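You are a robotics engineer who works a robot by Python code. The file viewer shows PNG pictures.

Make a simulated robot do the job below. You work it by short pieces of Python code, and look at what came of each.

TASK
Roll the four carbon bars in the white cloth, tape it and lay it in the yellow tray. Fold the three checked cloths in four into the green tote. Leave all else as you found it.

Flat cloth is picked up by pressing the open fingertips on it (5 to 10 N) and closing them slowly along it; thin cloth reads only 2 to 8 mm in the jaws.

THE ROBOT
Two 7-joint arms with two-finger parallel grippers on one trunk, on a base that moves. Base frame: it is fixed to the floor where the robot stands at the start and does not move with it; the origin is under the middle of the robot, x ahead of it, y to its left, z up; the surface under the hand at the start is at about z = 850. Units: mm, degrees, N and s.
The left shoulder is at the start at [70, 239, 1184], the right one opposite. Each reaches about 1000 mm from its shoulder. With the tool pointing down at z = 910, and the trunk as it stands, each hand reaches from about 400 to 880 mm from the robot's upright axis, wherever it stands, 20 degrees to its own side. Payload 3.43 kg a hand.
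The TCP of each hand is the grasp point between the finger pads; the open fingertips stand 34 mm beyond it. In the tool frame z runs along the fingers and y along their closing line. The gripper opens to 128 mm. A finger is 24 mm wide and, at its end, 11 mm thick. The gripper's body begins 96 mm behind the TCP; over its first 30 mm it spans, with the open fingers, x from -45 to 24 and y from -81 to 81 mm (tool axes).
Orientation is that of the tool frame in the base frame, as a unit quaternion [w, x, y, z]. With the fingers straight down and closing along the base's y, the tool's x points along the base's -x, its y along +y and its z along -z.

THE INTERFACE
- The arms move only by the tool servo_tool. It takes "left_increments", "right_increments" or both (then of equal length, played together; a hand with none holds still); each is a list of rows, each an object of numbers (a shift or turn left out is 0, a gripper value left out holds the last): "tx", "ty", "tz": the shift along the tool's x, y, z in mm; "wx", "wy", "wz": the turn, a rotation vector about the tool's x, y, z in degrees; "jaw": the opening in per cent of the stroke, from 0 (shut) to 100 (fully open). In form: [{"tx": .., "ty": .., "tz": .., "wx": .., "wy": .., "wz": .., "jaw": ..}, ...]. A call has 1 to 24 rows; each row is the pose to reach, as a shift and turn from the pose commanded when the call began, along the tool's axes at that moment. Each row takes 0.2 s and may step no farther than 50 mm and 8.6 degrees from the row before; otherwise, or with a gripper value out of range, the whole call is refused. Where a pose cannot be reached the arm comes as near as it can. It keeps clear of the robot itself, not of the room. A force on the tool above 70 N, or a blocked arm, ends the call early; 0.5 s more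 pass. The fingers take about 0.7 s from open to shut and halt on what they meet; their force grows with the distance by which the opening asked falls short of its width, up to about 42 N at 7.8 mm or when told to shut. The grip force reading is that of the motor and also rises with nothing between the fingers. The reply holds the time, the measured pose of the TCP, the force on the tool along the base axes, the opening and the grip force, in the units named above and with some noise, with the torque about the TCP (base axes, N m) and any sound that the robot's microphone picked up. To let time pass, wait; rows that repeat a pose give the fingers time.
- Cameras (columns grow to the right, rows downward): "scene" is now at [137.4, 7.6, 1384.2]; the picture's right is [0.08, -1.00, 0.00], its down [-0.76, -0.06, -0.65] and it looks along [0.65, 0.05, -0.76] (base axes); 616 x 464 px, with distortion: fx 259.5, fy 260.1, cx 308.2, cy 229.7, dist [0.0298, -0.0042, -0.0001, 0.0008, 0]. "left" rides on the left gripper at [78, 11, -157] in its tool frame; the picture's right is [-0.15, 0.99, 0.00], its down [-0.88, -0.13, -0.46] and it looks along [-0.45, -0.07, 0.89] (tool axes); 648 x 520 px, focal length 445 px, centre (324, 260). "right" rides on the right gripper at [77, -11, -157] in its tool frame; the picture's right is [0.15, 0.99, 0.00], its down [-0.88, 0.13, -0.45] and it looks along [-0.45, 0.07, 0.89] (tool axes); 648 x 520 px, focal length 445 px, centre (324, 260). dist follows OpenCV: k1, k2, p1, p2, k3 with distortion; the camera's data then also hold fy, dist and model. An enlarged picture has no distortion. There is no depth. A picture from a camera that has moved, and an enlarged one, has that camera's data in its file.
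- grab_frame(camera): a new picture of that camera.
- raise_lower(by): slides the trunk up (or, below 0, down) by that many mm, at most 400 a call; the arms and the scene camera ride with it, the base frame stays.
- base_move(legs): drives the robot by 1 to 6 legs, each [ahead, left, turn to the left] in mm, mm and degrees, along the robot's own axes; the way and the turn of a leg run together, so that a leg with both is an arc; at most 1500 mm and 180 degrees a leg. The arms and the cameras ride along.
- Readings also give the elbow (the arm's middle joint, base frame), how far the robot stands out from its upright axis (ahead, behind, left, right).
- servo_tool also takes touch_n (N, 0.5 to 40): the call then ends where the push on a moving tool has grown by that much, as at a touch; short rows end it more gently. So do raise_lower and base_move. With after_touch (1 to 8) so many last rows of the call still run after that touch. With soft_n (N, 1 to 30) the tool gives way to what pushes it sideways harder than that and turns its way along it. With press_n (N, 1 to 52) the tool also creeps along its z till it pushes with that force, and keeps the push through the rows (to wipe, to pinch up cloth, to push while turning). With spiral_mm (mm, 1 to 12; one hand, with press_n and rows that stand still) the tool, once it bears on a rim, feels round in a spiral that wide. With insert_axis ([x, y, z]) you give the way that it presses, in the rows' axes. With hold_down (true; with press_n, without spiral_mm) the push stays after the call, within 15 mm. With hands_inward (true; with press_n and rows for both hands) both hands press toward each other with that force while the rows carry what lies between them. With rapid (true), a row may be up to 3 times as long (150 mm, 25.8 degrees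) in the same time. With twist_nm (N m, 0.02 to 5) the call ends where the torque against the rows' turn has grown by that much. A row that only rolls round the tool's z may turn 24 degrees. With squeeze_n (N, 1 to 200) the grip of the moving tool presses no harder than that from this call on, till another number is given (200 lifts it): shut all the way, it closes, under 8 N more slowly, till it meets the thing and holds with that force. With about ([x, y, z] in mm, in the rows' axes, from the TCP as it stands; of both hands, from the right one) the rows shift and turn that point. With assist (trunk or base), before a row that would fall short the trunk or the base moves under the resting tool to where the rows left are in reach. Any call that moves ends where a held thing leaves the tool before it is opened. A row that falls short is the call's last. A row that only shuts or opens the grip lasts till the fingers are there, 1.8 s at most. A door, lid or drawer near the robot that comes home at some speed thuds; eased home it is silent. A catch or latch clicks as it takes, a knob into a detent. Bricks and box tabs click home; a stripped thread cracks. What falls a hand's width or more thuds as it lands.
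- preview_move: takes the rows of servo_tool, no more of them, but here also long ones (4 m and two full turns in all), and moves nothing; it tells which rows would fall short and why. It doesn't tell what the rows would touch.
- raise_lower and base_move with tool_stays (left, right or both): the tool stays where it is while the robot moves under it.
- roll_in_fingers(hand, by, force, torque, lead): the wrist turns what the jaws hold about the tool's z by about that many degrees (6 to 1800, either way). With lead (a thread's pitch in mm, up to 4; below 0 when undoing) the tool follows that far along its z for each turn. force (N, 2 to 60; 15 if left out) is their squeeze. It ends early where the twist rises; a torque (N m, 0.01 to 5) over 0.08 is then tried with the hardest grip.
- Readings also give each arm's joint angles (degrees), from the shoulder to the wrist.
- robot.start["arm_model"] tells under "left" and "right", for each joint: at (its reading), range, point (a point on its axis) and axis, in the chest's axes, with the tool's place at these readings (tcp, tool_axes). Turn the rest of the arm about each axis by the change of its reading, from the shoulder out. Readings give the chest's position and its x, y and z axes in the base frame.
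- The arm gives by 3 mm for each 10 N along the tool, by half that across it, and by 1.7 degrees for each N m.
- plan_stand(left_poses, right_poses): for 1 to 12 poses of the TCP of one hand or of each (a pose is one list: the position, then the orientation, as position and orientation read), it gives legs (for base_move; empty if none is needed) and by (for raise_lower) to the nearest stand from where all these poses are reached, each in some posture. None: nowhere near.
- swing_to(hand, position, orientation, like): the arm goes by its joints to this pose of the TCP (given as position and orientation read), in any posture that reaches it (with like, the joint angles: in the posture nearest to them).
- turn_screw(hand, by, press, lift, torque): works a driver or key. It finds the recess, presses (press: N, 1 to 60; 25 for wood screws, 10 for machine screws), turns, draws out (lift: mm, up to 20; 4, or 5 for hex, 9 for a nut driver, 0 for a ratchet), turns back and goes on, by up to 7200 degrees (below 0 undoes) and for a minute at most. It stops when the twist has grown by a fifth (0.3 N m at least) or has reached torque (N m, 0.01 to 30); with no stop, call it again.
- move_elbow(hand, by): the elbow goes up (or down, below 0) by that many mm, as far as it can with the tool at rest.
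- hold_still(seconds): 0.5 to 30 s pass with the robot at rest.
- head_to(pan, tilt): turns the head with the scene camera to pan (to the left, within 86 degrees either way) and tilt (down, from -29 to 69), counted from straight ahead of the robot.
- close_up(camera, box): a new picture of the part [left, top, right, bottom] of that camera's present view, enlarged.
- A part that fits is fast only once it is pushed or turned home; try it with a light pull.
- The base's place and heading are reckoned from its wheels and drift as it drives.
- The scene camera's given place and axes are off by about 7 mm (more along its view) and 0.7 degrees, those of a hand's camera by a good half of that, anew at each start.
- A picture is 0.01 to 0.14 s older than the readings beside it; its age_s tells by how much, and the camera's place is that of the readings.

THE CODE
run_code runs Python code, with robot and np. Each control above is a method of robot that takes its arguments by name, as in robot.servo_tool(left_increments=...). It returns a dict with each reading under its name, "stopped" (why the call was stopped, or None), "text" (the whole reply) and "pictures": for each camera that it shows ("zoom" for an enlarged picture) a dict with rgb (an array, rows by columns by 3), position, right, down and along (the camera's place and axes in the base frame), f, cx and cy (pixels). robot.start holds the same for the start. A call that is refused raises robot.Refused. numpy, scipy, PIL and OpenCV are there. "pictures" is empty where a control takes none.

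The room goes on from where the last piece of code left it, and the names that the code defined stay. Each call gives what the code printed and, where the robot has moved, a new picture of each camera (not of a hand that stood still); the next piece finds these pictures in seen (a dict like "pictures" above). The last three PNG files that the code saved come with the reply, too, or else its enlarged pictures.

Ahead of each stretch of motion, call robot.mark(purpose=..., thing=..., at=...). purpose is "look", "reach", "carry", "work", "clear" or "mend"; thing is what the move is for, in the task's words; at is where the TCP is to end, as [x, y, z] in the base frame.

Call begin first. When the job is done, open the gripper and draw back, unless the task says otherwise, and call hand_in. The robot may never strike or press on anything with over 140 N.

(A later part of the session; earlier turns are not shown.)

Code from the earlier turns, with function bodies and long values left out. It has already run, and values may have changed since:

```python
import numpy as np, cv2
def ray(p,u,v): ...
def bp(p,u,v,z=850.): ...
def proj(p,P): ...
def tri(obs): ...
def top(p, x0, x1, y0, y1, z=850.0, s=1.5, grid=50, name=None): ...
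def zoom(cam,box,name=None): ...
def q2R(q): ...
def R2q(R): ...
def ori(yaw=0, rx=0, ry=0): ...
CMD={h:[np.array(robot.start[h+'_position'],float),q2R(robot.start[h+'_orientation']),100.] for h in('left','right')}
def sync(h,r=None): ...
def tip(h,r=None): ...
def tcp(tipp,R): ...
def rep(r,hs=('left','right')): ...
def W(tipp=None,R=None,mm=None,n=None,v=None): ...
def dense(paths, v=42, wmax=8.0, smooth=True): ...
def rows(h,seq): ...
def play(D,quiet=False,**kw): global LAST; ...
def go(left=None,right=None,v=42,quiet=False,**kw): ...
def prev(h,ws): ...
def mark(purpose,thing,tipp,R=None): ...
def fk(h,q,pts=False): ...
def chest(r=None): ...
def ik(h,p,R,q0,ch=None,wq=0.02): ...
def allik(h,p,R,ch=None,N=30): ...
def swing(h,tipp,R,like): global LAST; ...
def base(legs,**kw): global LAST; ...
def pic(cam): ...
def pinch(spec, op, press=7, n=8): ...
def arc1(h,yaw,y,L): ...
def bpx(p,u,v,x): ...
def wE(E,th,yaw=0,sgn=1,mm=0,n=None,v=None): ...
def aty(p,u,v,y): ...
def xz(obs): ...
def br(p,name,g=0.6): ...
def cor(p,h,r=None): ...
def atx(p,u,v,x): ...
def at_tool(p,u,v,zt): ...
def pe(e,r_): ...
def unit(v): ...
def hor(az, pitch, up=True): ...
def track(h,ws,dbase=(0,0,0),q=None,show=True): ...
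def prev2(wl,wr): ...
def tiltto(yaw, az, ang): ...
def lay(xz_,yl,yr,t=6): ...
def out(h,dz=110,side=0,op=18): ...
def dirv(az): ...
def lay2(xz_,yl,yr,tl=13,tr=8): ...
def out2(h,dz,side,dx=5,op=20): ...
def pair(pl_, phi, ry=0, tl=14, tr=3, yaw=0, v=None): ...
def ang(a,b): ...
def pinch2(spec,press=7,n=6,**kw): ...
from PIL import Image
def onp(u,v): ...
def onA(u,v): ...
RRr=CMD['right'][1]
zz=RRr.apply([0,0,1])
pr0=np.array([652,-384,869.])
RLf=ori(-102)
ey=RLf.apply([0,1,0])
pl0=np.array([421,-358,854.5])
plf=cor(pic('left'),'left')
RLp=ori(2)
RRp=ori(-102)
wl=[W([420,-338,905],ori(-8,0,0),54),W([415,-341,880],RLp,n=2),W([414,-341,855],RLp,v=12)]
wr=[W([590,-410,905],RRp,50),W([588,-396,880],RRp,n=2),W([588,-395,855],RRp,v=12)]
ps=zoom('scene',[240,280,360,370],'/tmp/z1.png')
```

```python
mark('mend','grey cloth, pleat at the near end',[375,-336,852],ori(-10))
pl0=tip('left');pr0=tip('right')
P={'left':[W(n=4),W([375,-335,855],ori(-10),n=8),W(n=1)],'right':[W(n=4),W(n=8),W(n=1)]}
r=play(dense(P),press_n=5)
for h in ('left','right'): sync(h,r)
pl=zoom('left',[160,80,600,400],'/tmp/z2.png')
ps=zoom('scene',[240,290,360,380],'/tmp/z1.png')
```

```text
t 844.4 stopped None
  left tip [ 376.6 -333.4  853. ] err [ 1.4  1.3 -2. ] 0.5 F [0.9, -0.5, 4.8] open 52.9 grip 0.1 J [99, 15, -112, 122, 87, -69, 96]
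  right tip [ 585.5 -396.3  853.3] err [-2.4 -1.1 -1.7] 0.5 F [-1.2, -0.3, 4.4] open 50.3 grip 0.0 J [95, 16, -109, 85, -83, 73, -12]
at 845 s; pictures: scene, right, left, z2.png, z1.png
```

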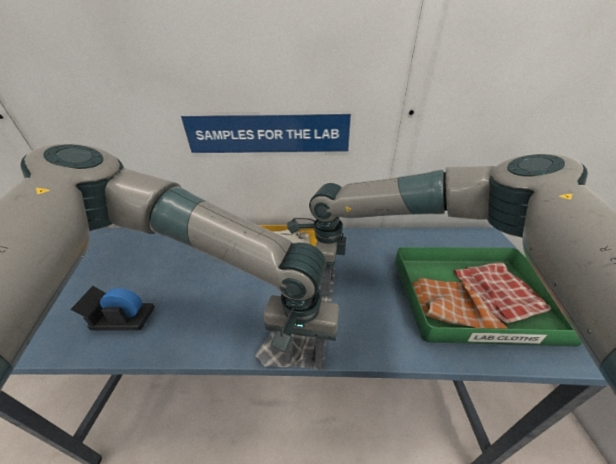

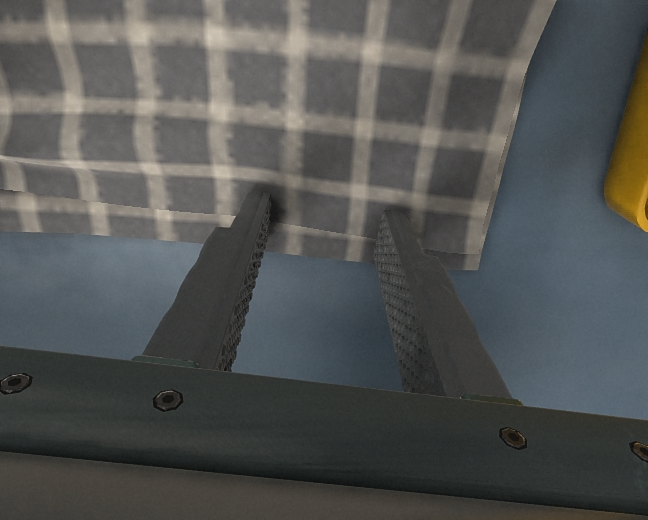

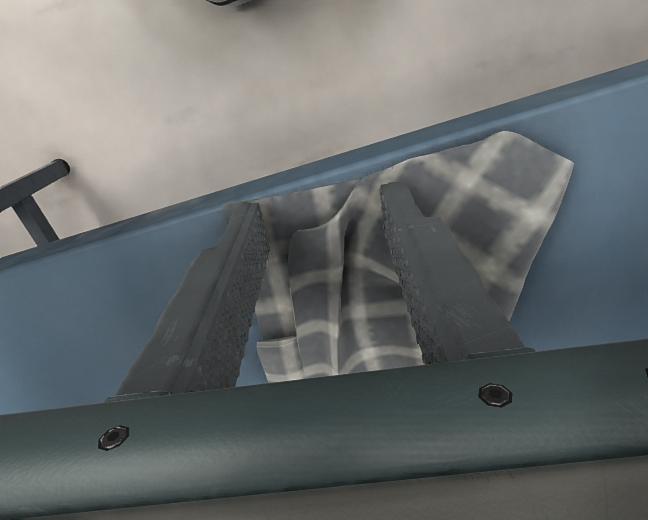

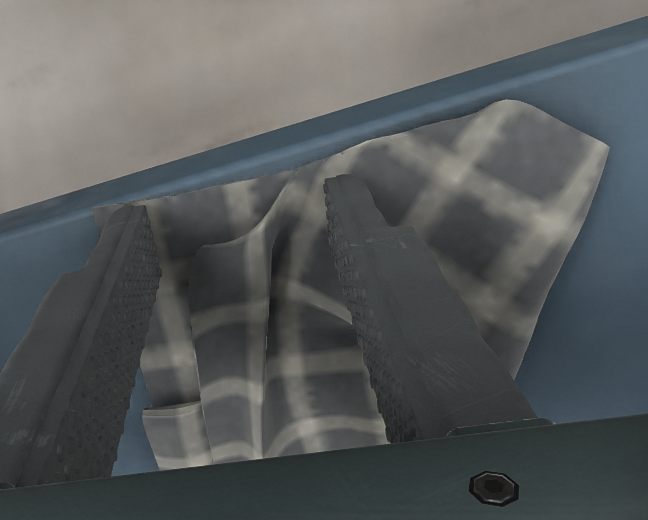

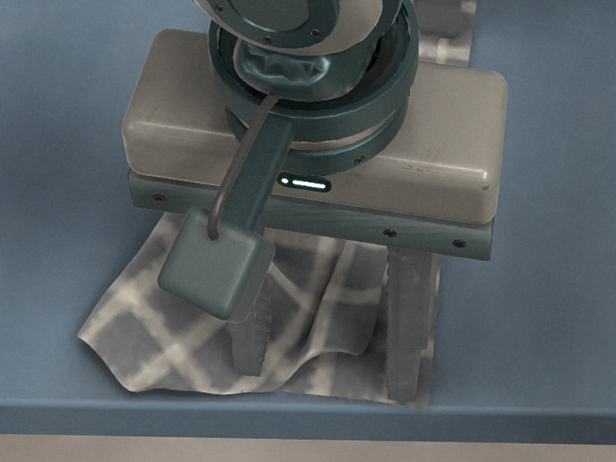

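```python
RLq=tiltto(-102,258,20);RRq=ori(-102)
CMD['left'][2]=53/1.28;CMD['right'][2]=50/1.28
wl=[W([378,-333,880],ori(-10),n=2),W([430,-255,935],tiltto(-55,270,14)),W([520,-262,915],RLq,54)]
wr=[W([585,-397,878],RRq,n=2),W([570,-412,905],RRq),W([502,-402,900],RRq,50)]
if prev2(wl+[W([520,-286,855],RLq)],wr+[W([497,-392,853],RRq)]):
    mark('reach','grey cloth, middle line',[520,-286,855],RLq)
    r=go(left=wl,right=wr)
plf=cor(pic('left'),'left');prf=cor(pic('right'),'right')
top(plf,350,720,-450,-200,z=853,s=2.2,name='/tmp/z2.png');top(prf,350,720,-450,-200,z=853,s=2.2,name='/tmp/z3.png')
ps=zoom('scene',[220,240,400,375])
top(ps,350,720,-450,-200,z=853,s=2.2,name='/tmp/z1.png');
```

```text
every row is in reach
t 848.5 stopped None
  left tip [ 519.3 -261.2  912.8] err [-0.6  1.1 -2.3] 0.6 F [-1.3, 1.8, 0.9] open 52.9 grip 0.1 J [93, 36, -99, 102, 104, -66, -40]
  right tip [ 502.9 -401.2  898.9] err [ 1.   0.7 -1.1] 0.2 F [0.3, -0.2, 1.0] open 50.7 grip 0.1 J [100, 22, -108, 104, -84, 74, 2]
at 848 s; pictures: scene, right, left, z2.png, z3.png, z1.png
```

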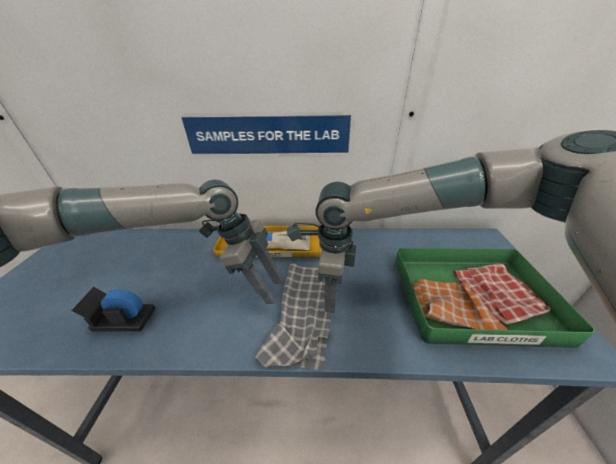

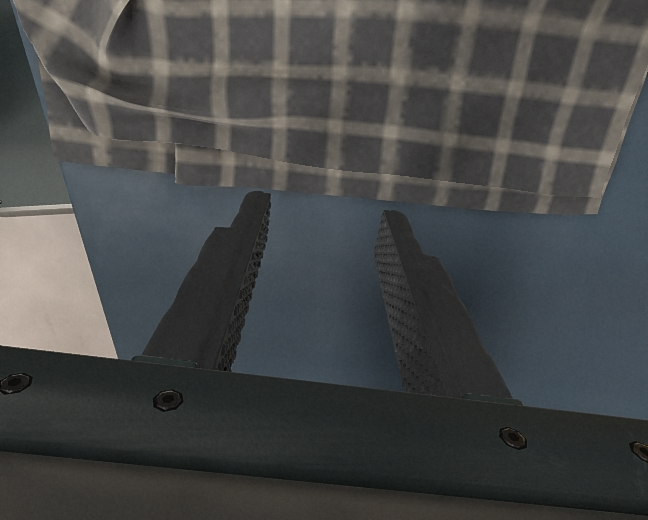

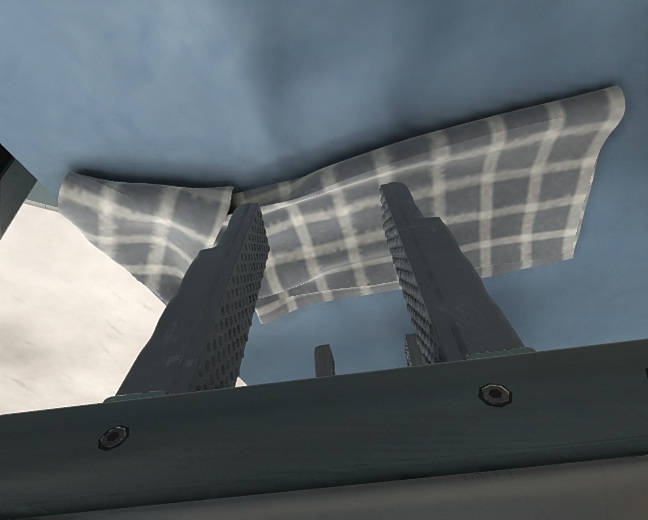

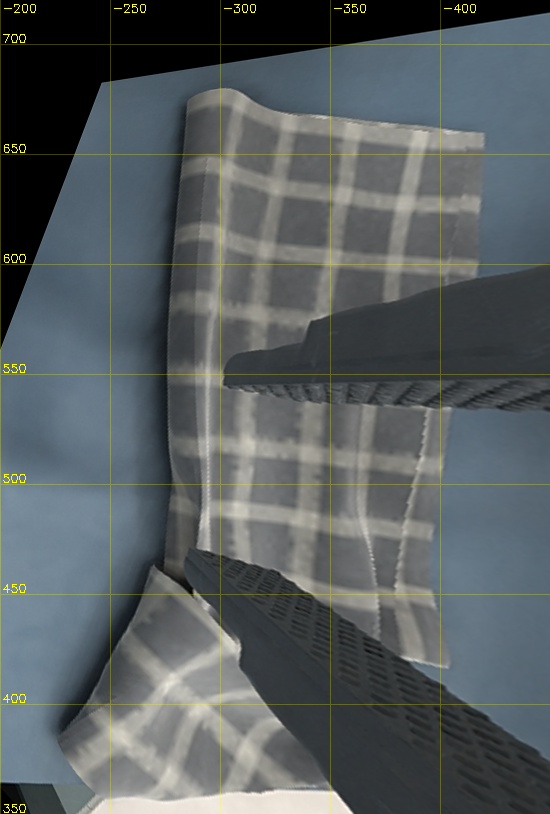

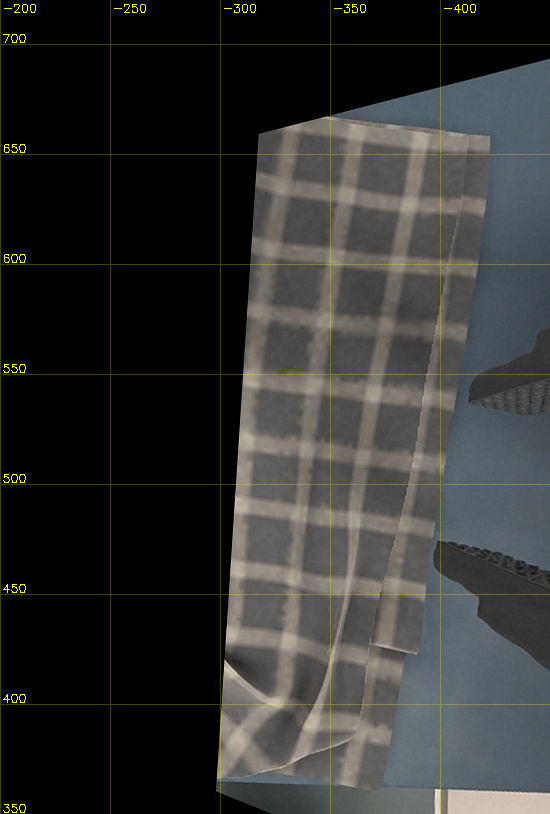

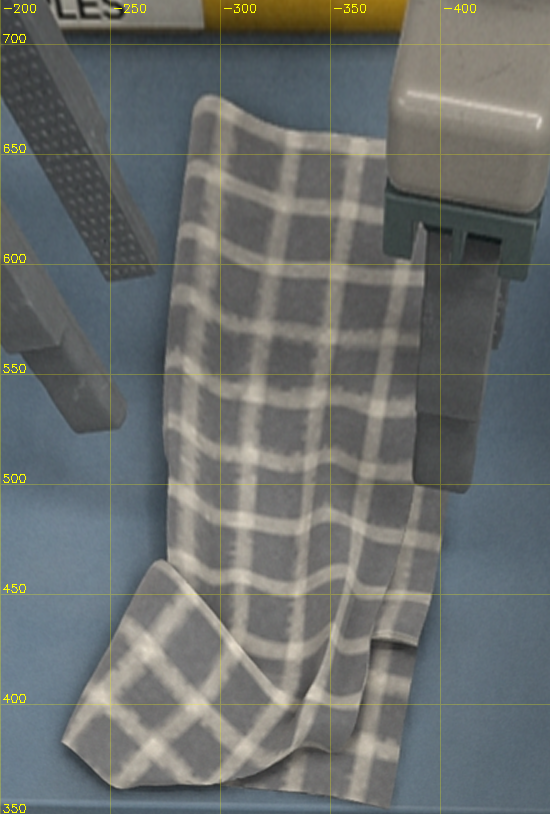

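```python
for h in ('left','right'): sync(h)
RLq=tiltto(-95,265,20);RRq=ori(-102)
CMD['left'][2]=53/1.28;CMD['right'][2]=50/1.28
wl=[W([503,-288,886],RLq,42,n=3),W([498,-294,870],RLq,n=2),W([490,-295,858],RLq,n=2)]
wr=[W([484,-397,878],RRq,46,n=3),W([481.5,-396.5,866],RRq,n=2),W([481.5,-396.5,855],RRq,n=2)]
if prev2(wl,wr):
    mark('reach','grey cloth, middle line',[490,-295,857],RLq)
    r=go(left=wl,right=wr)
pl=zoom('left',[160,80,480,320],'/tmp/z2.png');pr=zoom('right',[160,80,480,320],'/tmp/z3.png')
ps=zoom('scene',[250,285,360,372],'/tmp/z1.png')
```

```text
every row is in reach
t 850.6 stopped None
  left tip [ 490.  -295.1  858.5] err [ 0.1 -0.1  0.5] 0.1 F [-0.3, 1.1, 1.2] open 42.2 grip 0.1 J [90, 34, -102, 108, 93, -59, -23]
  right tip [ 481.6 -396.7  854.5] err [ 0.  -0.2 -0.5] 0.3 F [0.3, -0.6, 0.9] open 44.8 grip 0.1 J [97, 21, -110, 107, -89, 71, 7]
at 851 s; pictures: scene, right, left, z2.png, z3.png, z1.png
```

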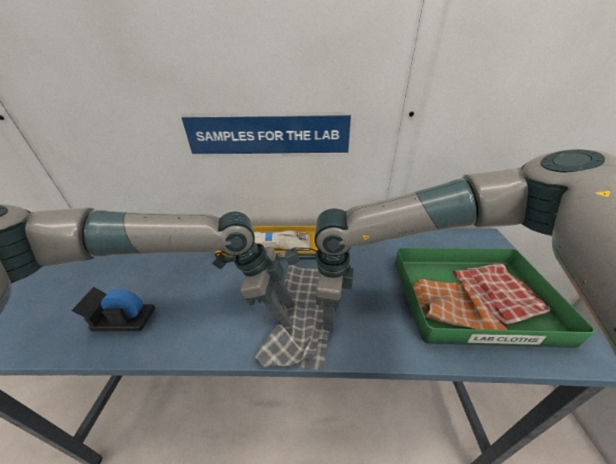

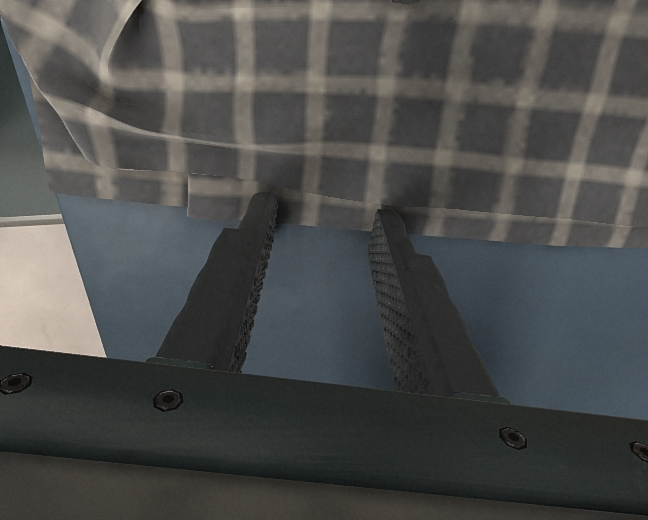

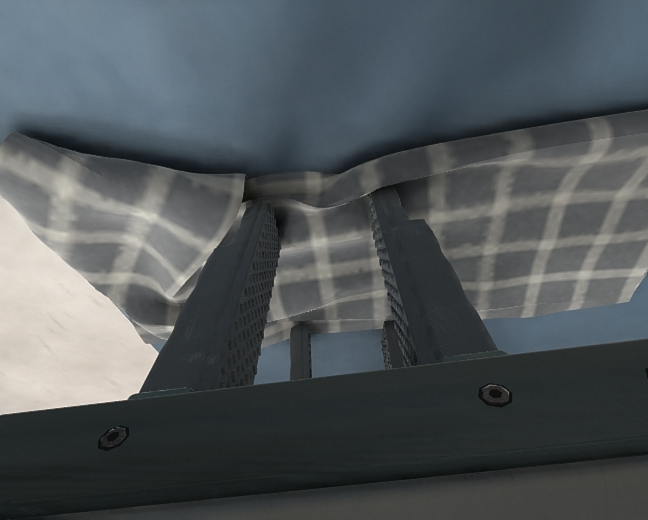

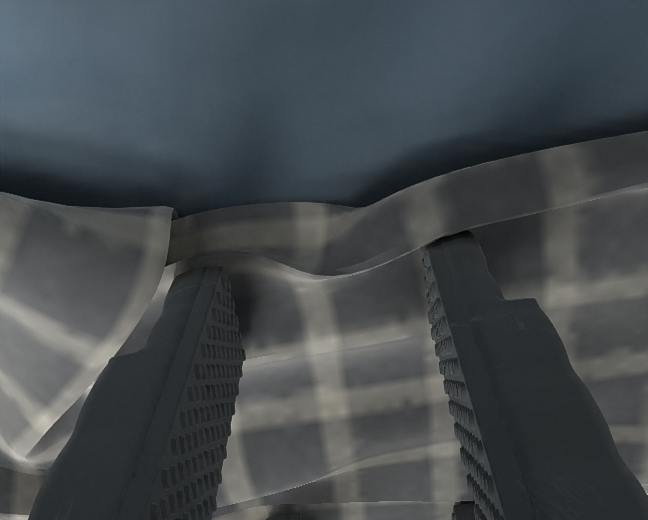

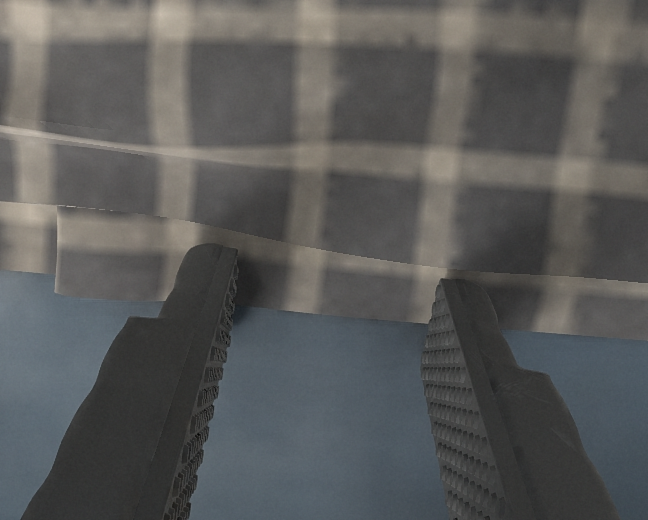

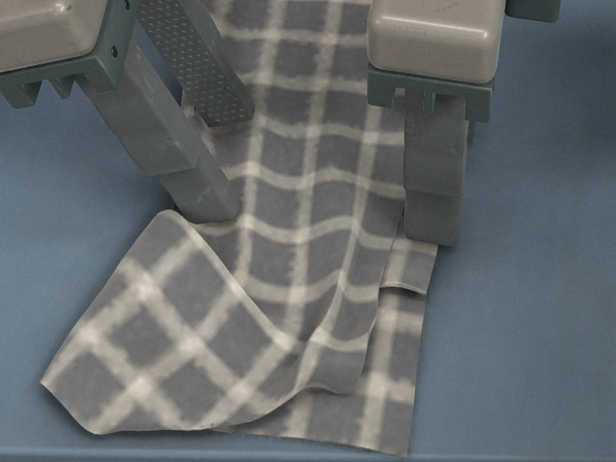

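```python
mark('reach','grey cloth, middle line',[490,-295,855],RLq)
r=pinch2({'left':[0,0,0],'right':[0,0,0]},press=8,n=7)
if r['stopped'] or max(r['left_opening'],r['right_opening'])>5.5:
    for h in ('left','right'): CMD[h][2]=0
    r=go(left=[W(n=3)],right=[W(n=3)])
pl=zoom('left',[160,80,480,320],'/tmp/z2.png');pr=zoom('right',[160,80,480,320],'/tmp/z3.png')
ps=zoom('scene',[250,275,360,372],'/tmp/z1.png')
```

```text
t 868.9 stopped None
  left tip [ 489.6 -297.6  855.8] err [-0.6 -2.7 -2.1] 0.4 F [-1.6, 0.6, 8.5] open 2.6 grip 14.3 J [89, 34, -102, 108, 92, -60, -22]
  right tip [ 481.8 -396.3  852.1] err [ 0.3  0.3 -2.9] 0.2 F [-0.6, -0.2, 8.7] open 2.6 grip 13.4 J [96, 21, -110, 106, -89, 72, 6]
at 869 s; pictures: scene, right, left, z2.png, z3.png, z1.png
```

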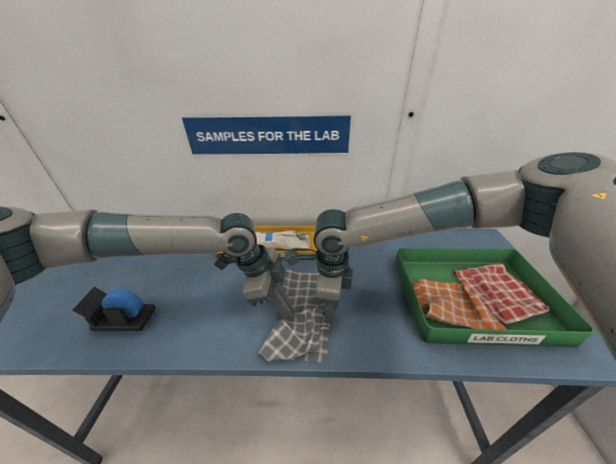

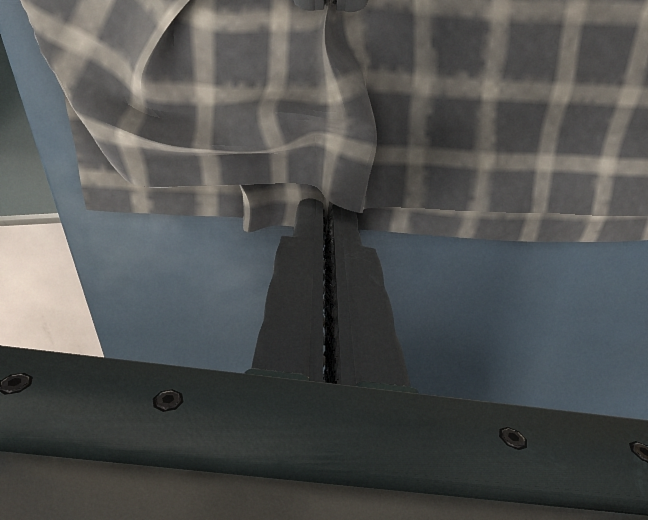

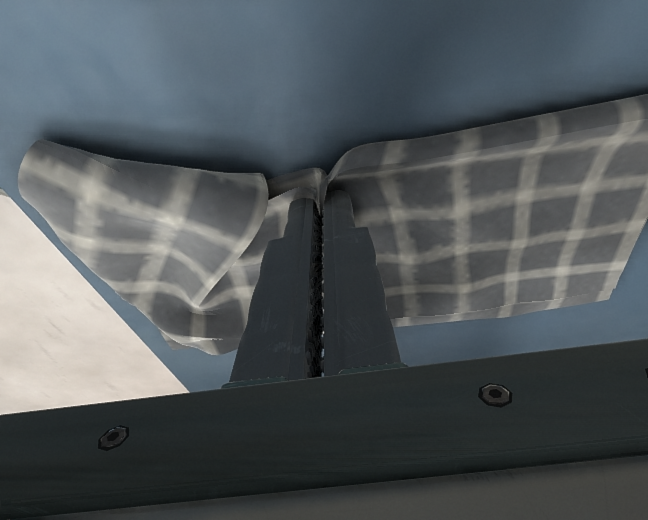

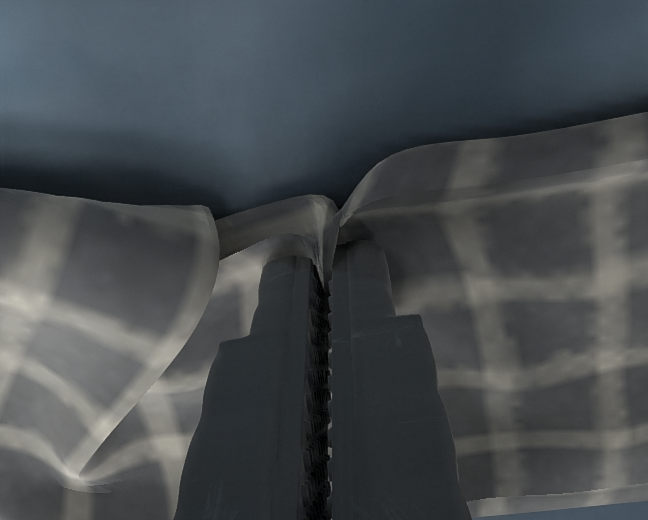

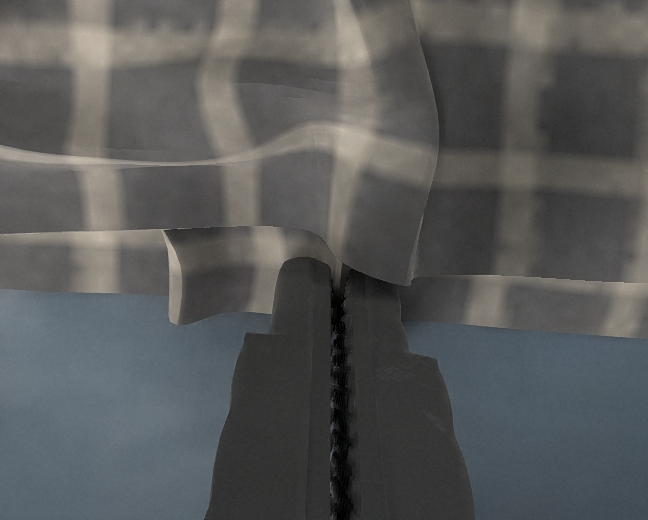

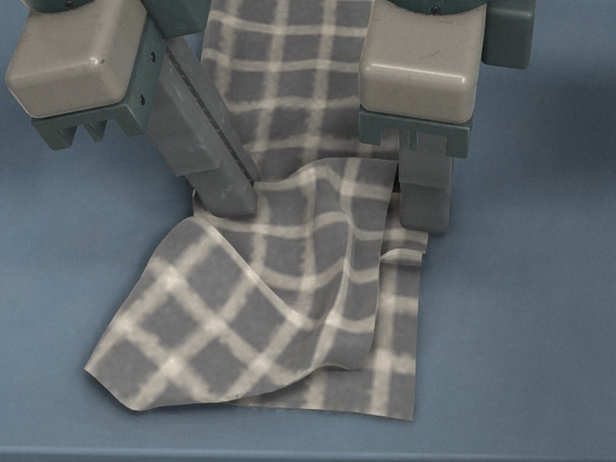

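```python
for h in ('left','right'): CMD[h][2]=0
wl=[W([492,-298,880],RLq,v=12),W([520,-298,950],ori(-93,-18,0),v=18),W([535,-298,1020],ori(-90,-16,0),v=20),W([520,-298,1085],ori(-90,-15,0),v=22)]
wr=[W([485,-396,877],RRq,v=12),W([517,-397,947],ori(-96,4,0),v=18),W([535,-398,1018],ori(-90,6,0),v=20),W([520,-398,1083],ori(-90,7,0),v=22)]
if prev2(wl,wr):
    mark('work','fold the grey cloth in four',wl[-1]['p'],wl[-1]['R'])
    r=go(left=wl,right=wr)
```

```text
every row is in reach
t 873.0 stopped None
  left tip [ 521.5 -298.3 1081.9] err [ 1.6 -0.2 -3.1] 0.3 F [-1.0, 1.1, 0.8] open 2.6 grip 13.8 J [108, 30, -93, 100, 112, -79, -20]
  right tip [ 519.1 -398.5 1079.6] err [-1.1 -0.4 -3.3] 0.5 F [-0.1, -0.3, 0.0] open 2.6 grip 14.1 J [110, 26, -95, 98, -70, 84, -18]
at 873 s; pictures: scene, right, left
```

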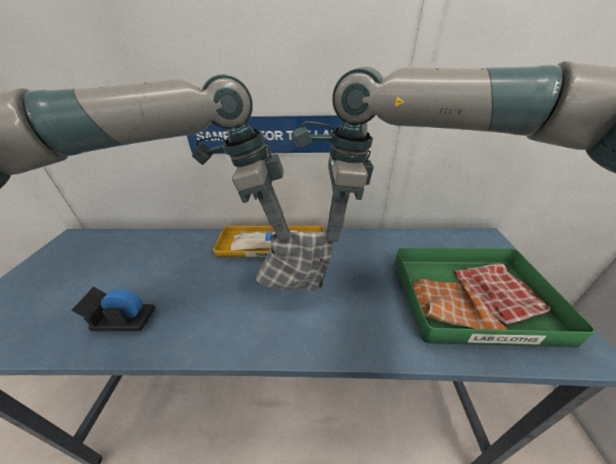

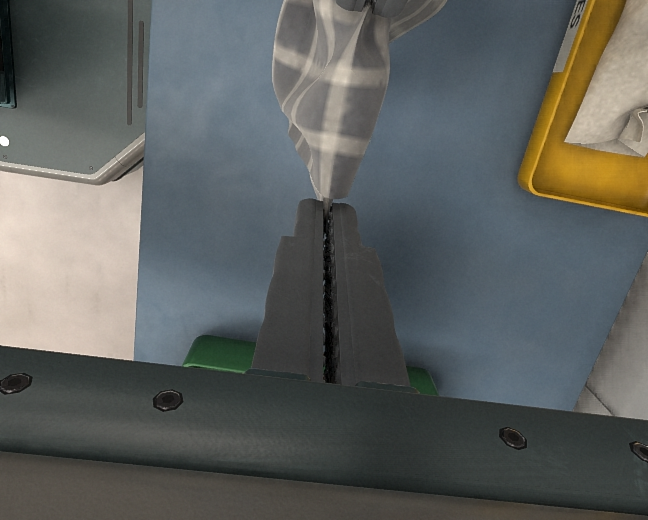

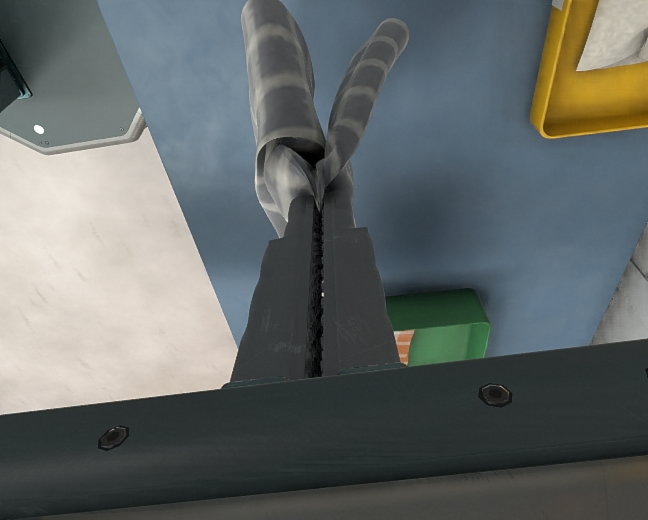

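```python
ps=zoom('scene',[250,215,380,325],'/tmp/z1.png')
pl=pic('left');Image.fromarray(pl['rgb']).save('/tmp/z2.png')
pr=pic('right');Image.fromarray(pr['rgb']).save('/tmp/z3.png')
```

```text
at 874 s; pictures: z1.png, z2.png, z3.png
```

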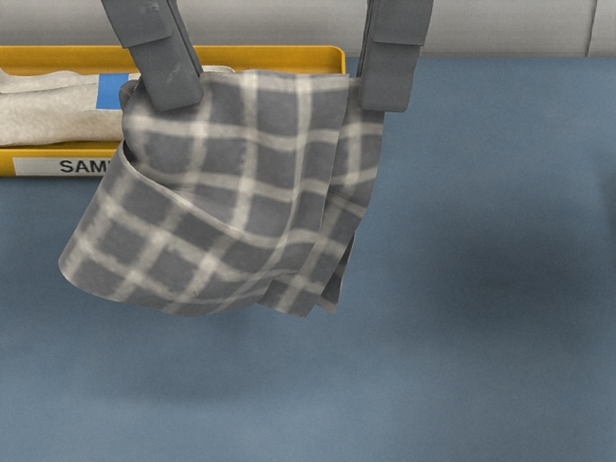

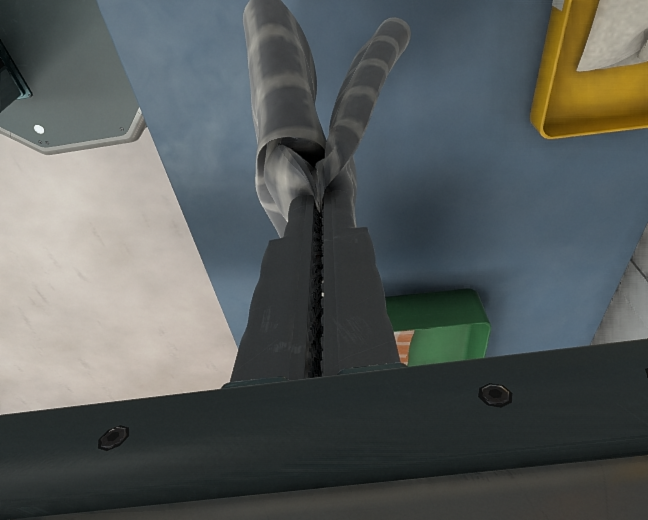

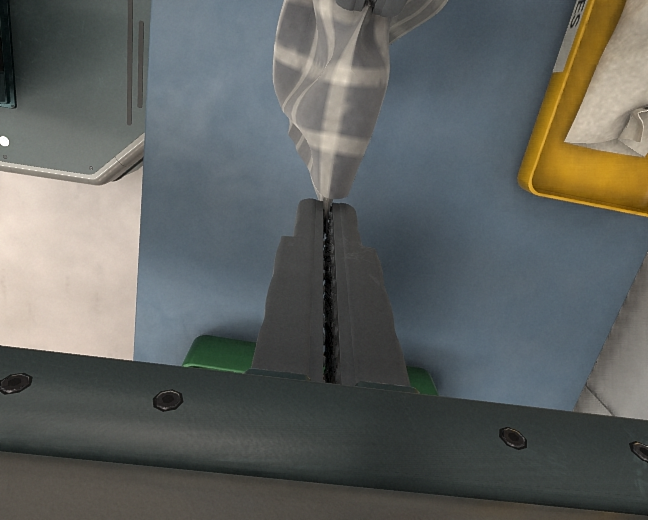

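```python
for h in ('left','right'): sync(h);CMD[h][2]=0
RLa=hor(-56,15,False);RRh=ori(-90,6,-18)
wl=[W([555,-298,1215],ori(-88,-20,-10),v=30),W([560,-296,1232],ori(-86,-24,-12),30,n=3),W([552,-235,1235],ori(-76,-40,-20),34,v=30),W([505,-225,1060],RLa,30,v=32)]
wr=[W([555,-398,1213],ori(-90,7,-10),v=30),W([560,-398,1230],ori(-90,7,-12),n=3),W([575,-398,1270],ori(-90,7,-14)),W([592,-390,1340],RRh)]
if prev2(wl,wr):
    mark('mend','grey cloth, open it out again',wl[-1]['p'],RLa)
    r=go(left=wl,right=wr)
```

```text
every row is in reach
t 879.5 stopped None
  left tip [ 505.1 -223.8 1059.5] err [ 0.2  1.2 -0.4] 0.2 F [-2.3, 2.8, 1.2] open 30.0 grip 0.0 J [74, 69, -83, 134, 46, -16, 35]
  right tip [ 593.1 -391.  1339.7] err [ 1.4 -1.1 -0.3] 0.5 F [-0.1, 0.3, -0.5] open 2.6 grip 13.8 J [128, 16, -89, 71, -70, 98, -32]
at 880 s; pictures: scene, right, left
```

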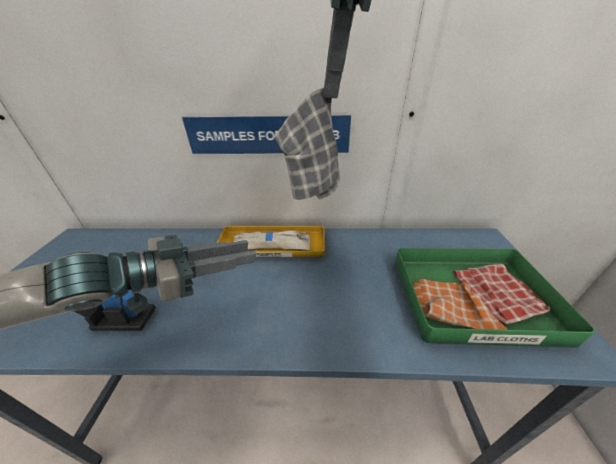

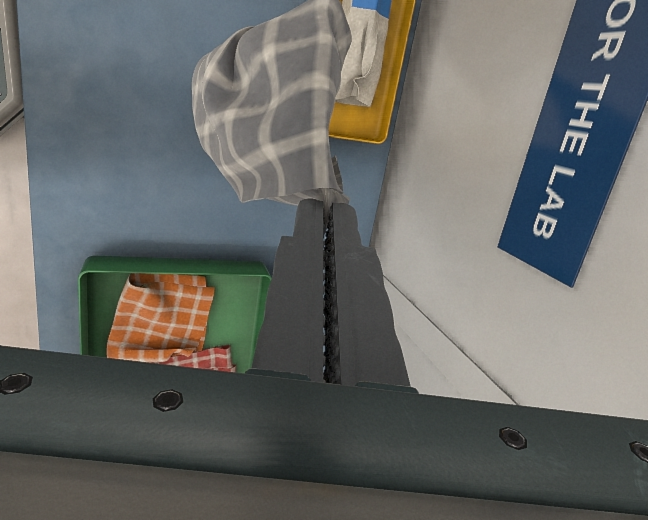

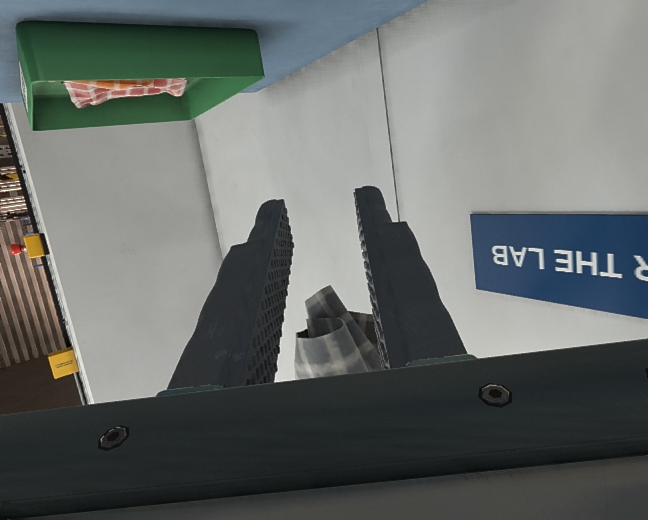

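```python
ps=zoom('scene',[250,60,400,270],'/tmp/z1.png')
pl=pic('left');Image.fromarray(pl['rgb']).save('/tmp/z2.png')
pr=pic('right');Image.fromarray(pr['rgb']).save('/tmp/z3.png')
```

```text
at 881 s; pictures: z1.png, z2.png, z3.png
```

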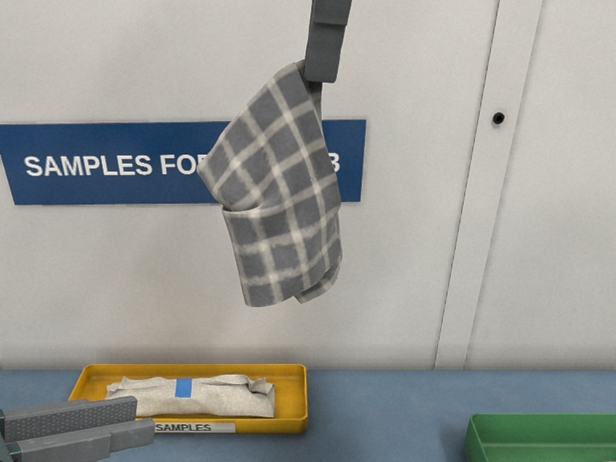

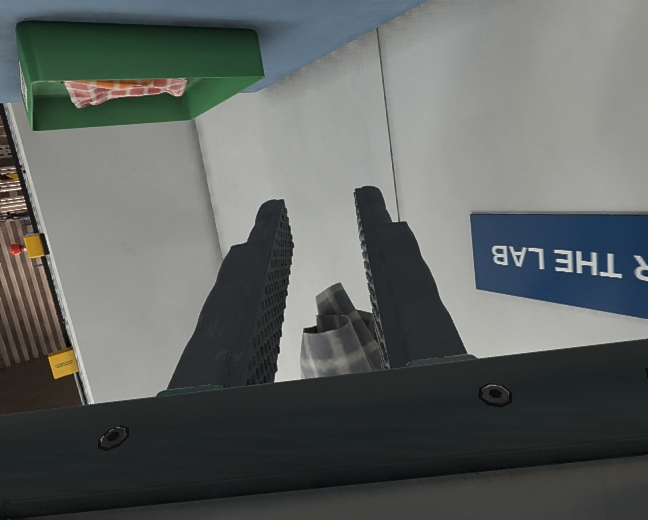

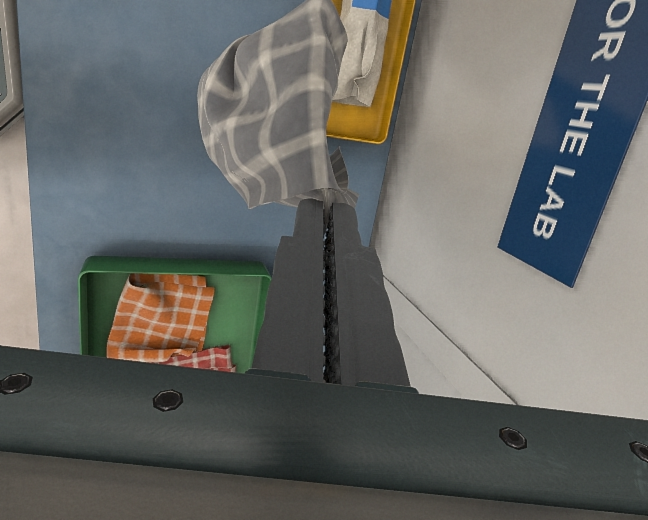

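```python
ps=zoom('scene',[280,140,355,210],'/tmp/z1.png')
pl=zoom('left',[280,265,400,385],'/tmp/z2.png')
pr=zoom('right',[190,0,400,220],'/tmp/z3.png')
```

```text
at 885 s; pictures: z1.png, z2.png, z3.png
```

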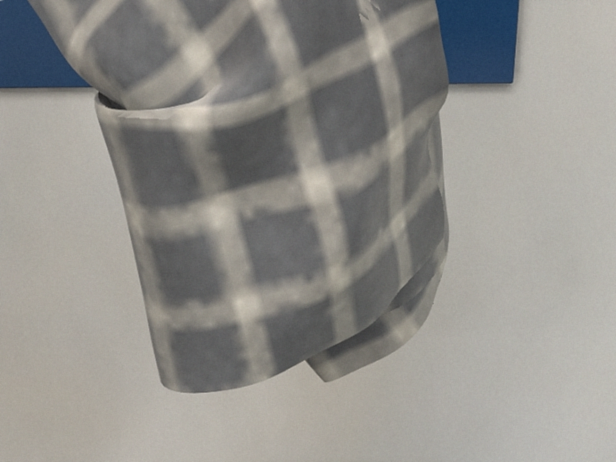

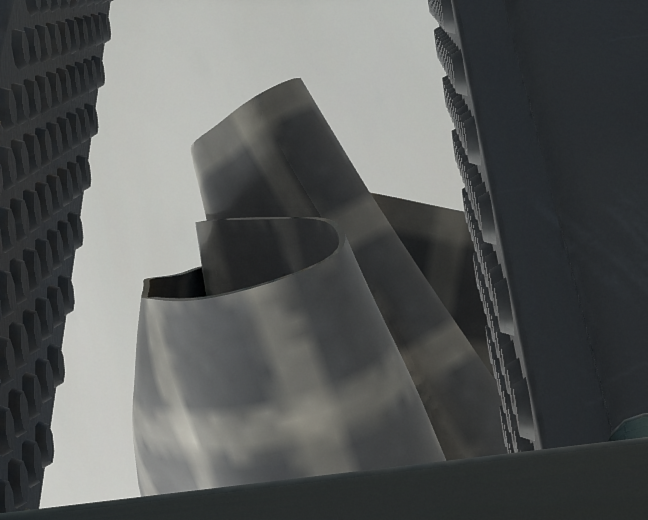

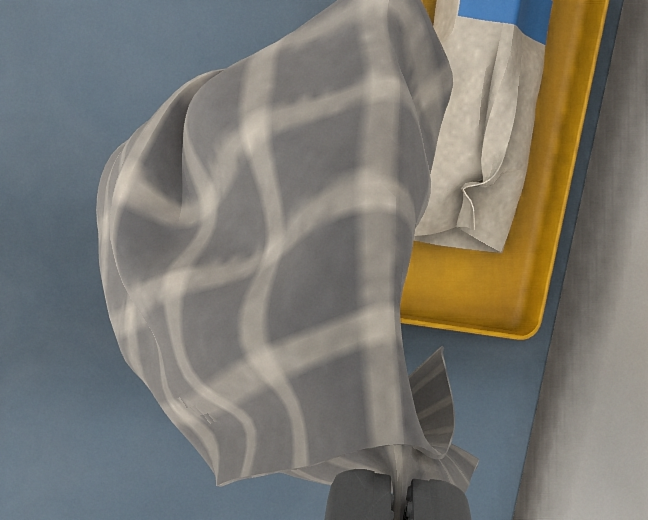

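```python
RRh2=ori(-245,6,-18)
wl=[W([500,-235,1120],RLa,n=9),W([500,-245,1180],hor(-56,10,False),n=9)]
wr=[W([592,-395,1340],ori(-168,6,-18)),W([592,-400,1340],RRh2)]
if prev2(wl,wr):
    mark('mend','grey cloth, true corner',[560,-340,1200],RLa)
    r=go(left=wl,right=wr)
```

```text
every row is in reach
t 890.1 stopped None
  left tip [ 499.9 -245.1 1179.2] err [-0.1 -0.2 -0.7] 0.2 F [-2.3, 3.7, 0.9] open 30.0 grip 0.0 J [84, 67, -77, 137, 56, -22, 39]
  right tip [ 593.1 -400.9 1339.3] err [ 1.2 -1.  -0.7] 0.3 F [0.2, -0.2, -0.3] open 2.6 grip 13.8 J [139, 16, -110, 72, -55, 85, 117]
at 890 s; pictures: scene, right, left
```

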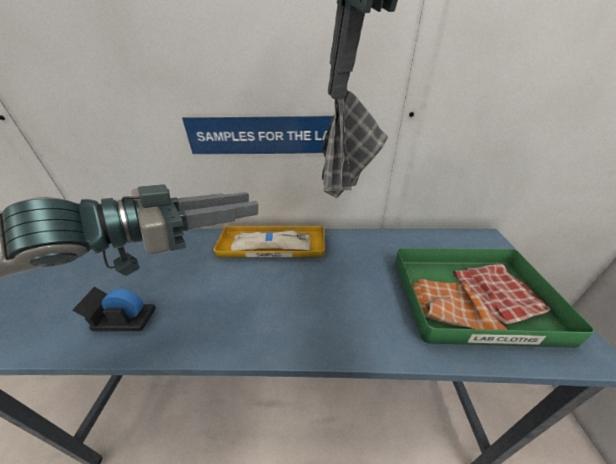

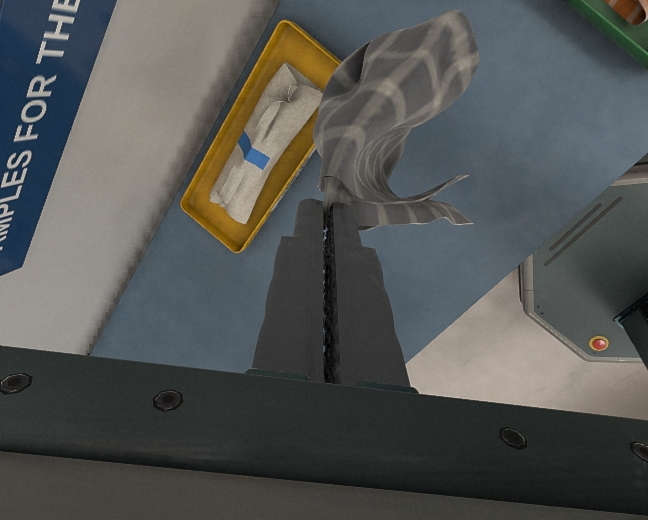

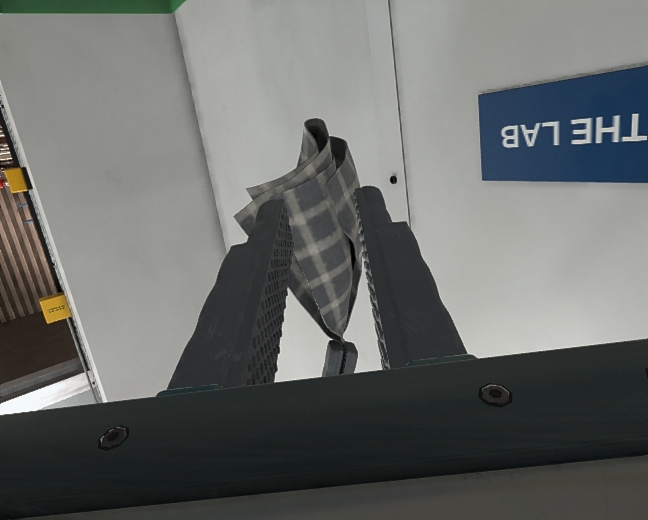

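```python
ps=zoom('scene',[270,70,400,220],'/tmp/z1.png')
pl=pic('left');Image.fromarray(pl['rgb']).save('/tmp/z2.png')
pr=zoom('right',[170,0,470,260],'/tmp/z3.png')
```

```text
at 892 s; pictures: z1.png, z2.png, z3.png
```

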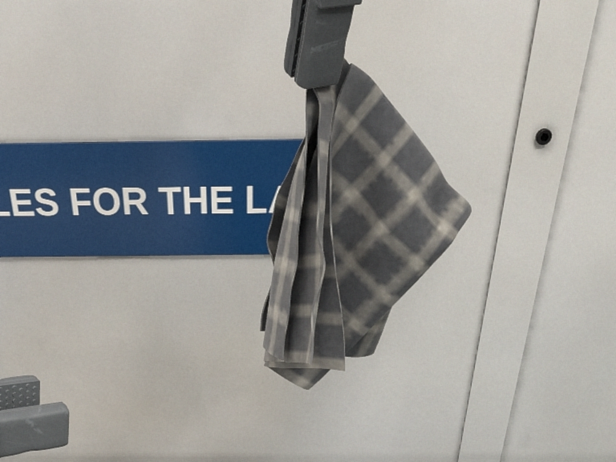

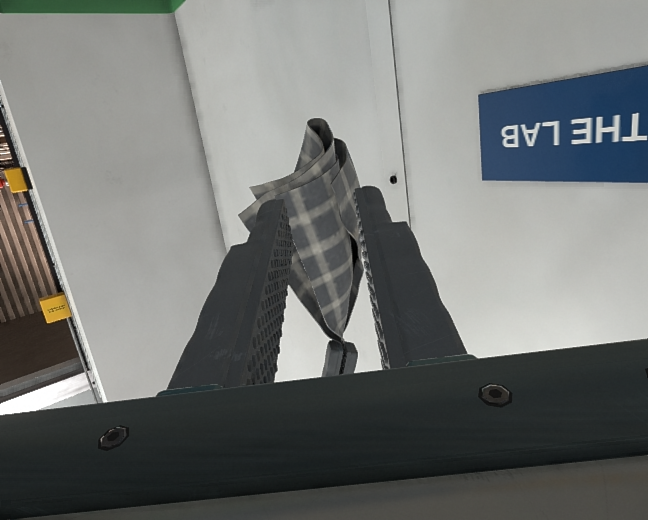

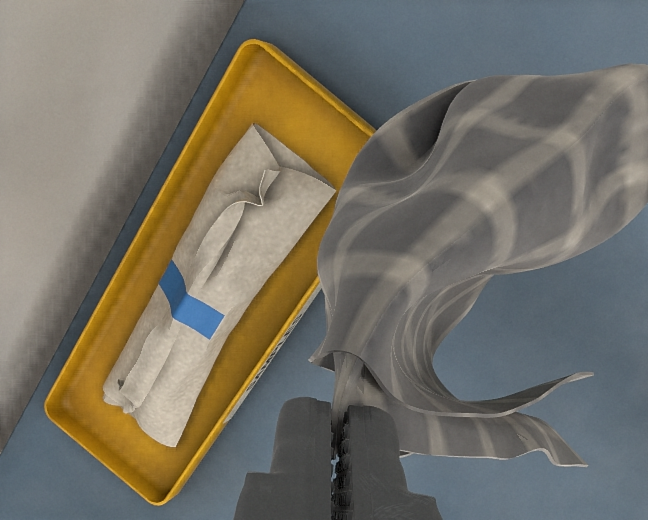

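```python
prc=cor(pr,'right');plc=cor(pl,'left')
for n,a,b,c_ in [('A',(592,375),(346,369),(250,187)),('A2',(592,375),(346,369),(238,215)),('B',(587,465),(312,363),(238,215)),('B2',(587,465),(312,363),(250,187))]:
    print(n,tri([(prc,*a),(ps,*b)]),tri([(prc,*a),(plc,*c_)]))
for uv in [(592,375),(530,398),(470,402),(435,365),(587,465),(545,420),(500,418)]: print(uv,np.round(bp(prc,*uv,1175)))
```

```text
A (array([ 543.2, -420.3, 1178.5]), [0.7, 0.7]) (array([ 541.4, -420.4, 1178.5]), [2.1, 2.1])
A2 (array([ 543.2, -420.3, 1178.5]), [0.7, 0.7]) (array([ 536.5, -427.1, 1200.3]), [9.5, 9.5])
B (array([ 523.8, -395.9, 1192.7]), [0.9, 0.9]) (array([ 520.1, -396.9, 1194.8]), [4.4, 4.4])
B2 (array([ 523.8, -395.9, 1192.7]), [0.9, 0.9]) (array([ 523.5, -389. , 1175. ]), [2.6, 2.6])
(592, 375) [ 543. -419. 1175.]
(530, 398) [ 556. -397. 1175.]
(470, 402) [ 573. -381. 1175.]
(435, 365) [ 594. -384. 1175.]
(587, 465) [ 521. -390. 1175.]
(545, 420) [ 545. -394. 1175.]
(500, 418) [ 560. -383. 1175.]
at 892 s; pictures: none, as the robot has not moved
```

```python
RRh3=ori(-290,6,-20);RLb=hor(-10,6,False)
wl=[W([520,-290,1185],hor(-32,8,False),26),W([548,-350,1188],RLb,24)]
wr=[W([630,-395,1337],ori(-268,6,-19)),W([660,-390,1332],RRh3)]
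if prev2(wl,wr):
    mark('mend','grey cloth, true corner',[620,-365,1185],RLb)
    r=go(left=wl,right=wr,v=25)
```

```text
left hand would fall short: row 1, 2 (row 1: joint 4 at its end (1 is at the shoulder); short by 24.0 mm and 10.0 degrees; another posture of the arm reaches the last pose; with assist the robot looks for a place from which the rows are in reach)
at 892 s; pictures: scene
```

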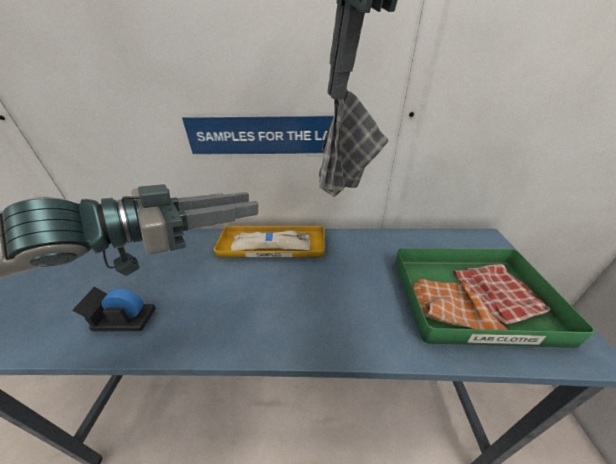

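```python
ps=zoom('scene',[280,80,400,220],'/tmp/z1.png')
pl=zoom('left',[180,60,480,380],'/tmp/z2.png')
pr=zoom('right',[250,40,550,300],'/tmp/z3.png')
```

```text
at 892 s; pictures: z1.png, z2.png, z3.png
```

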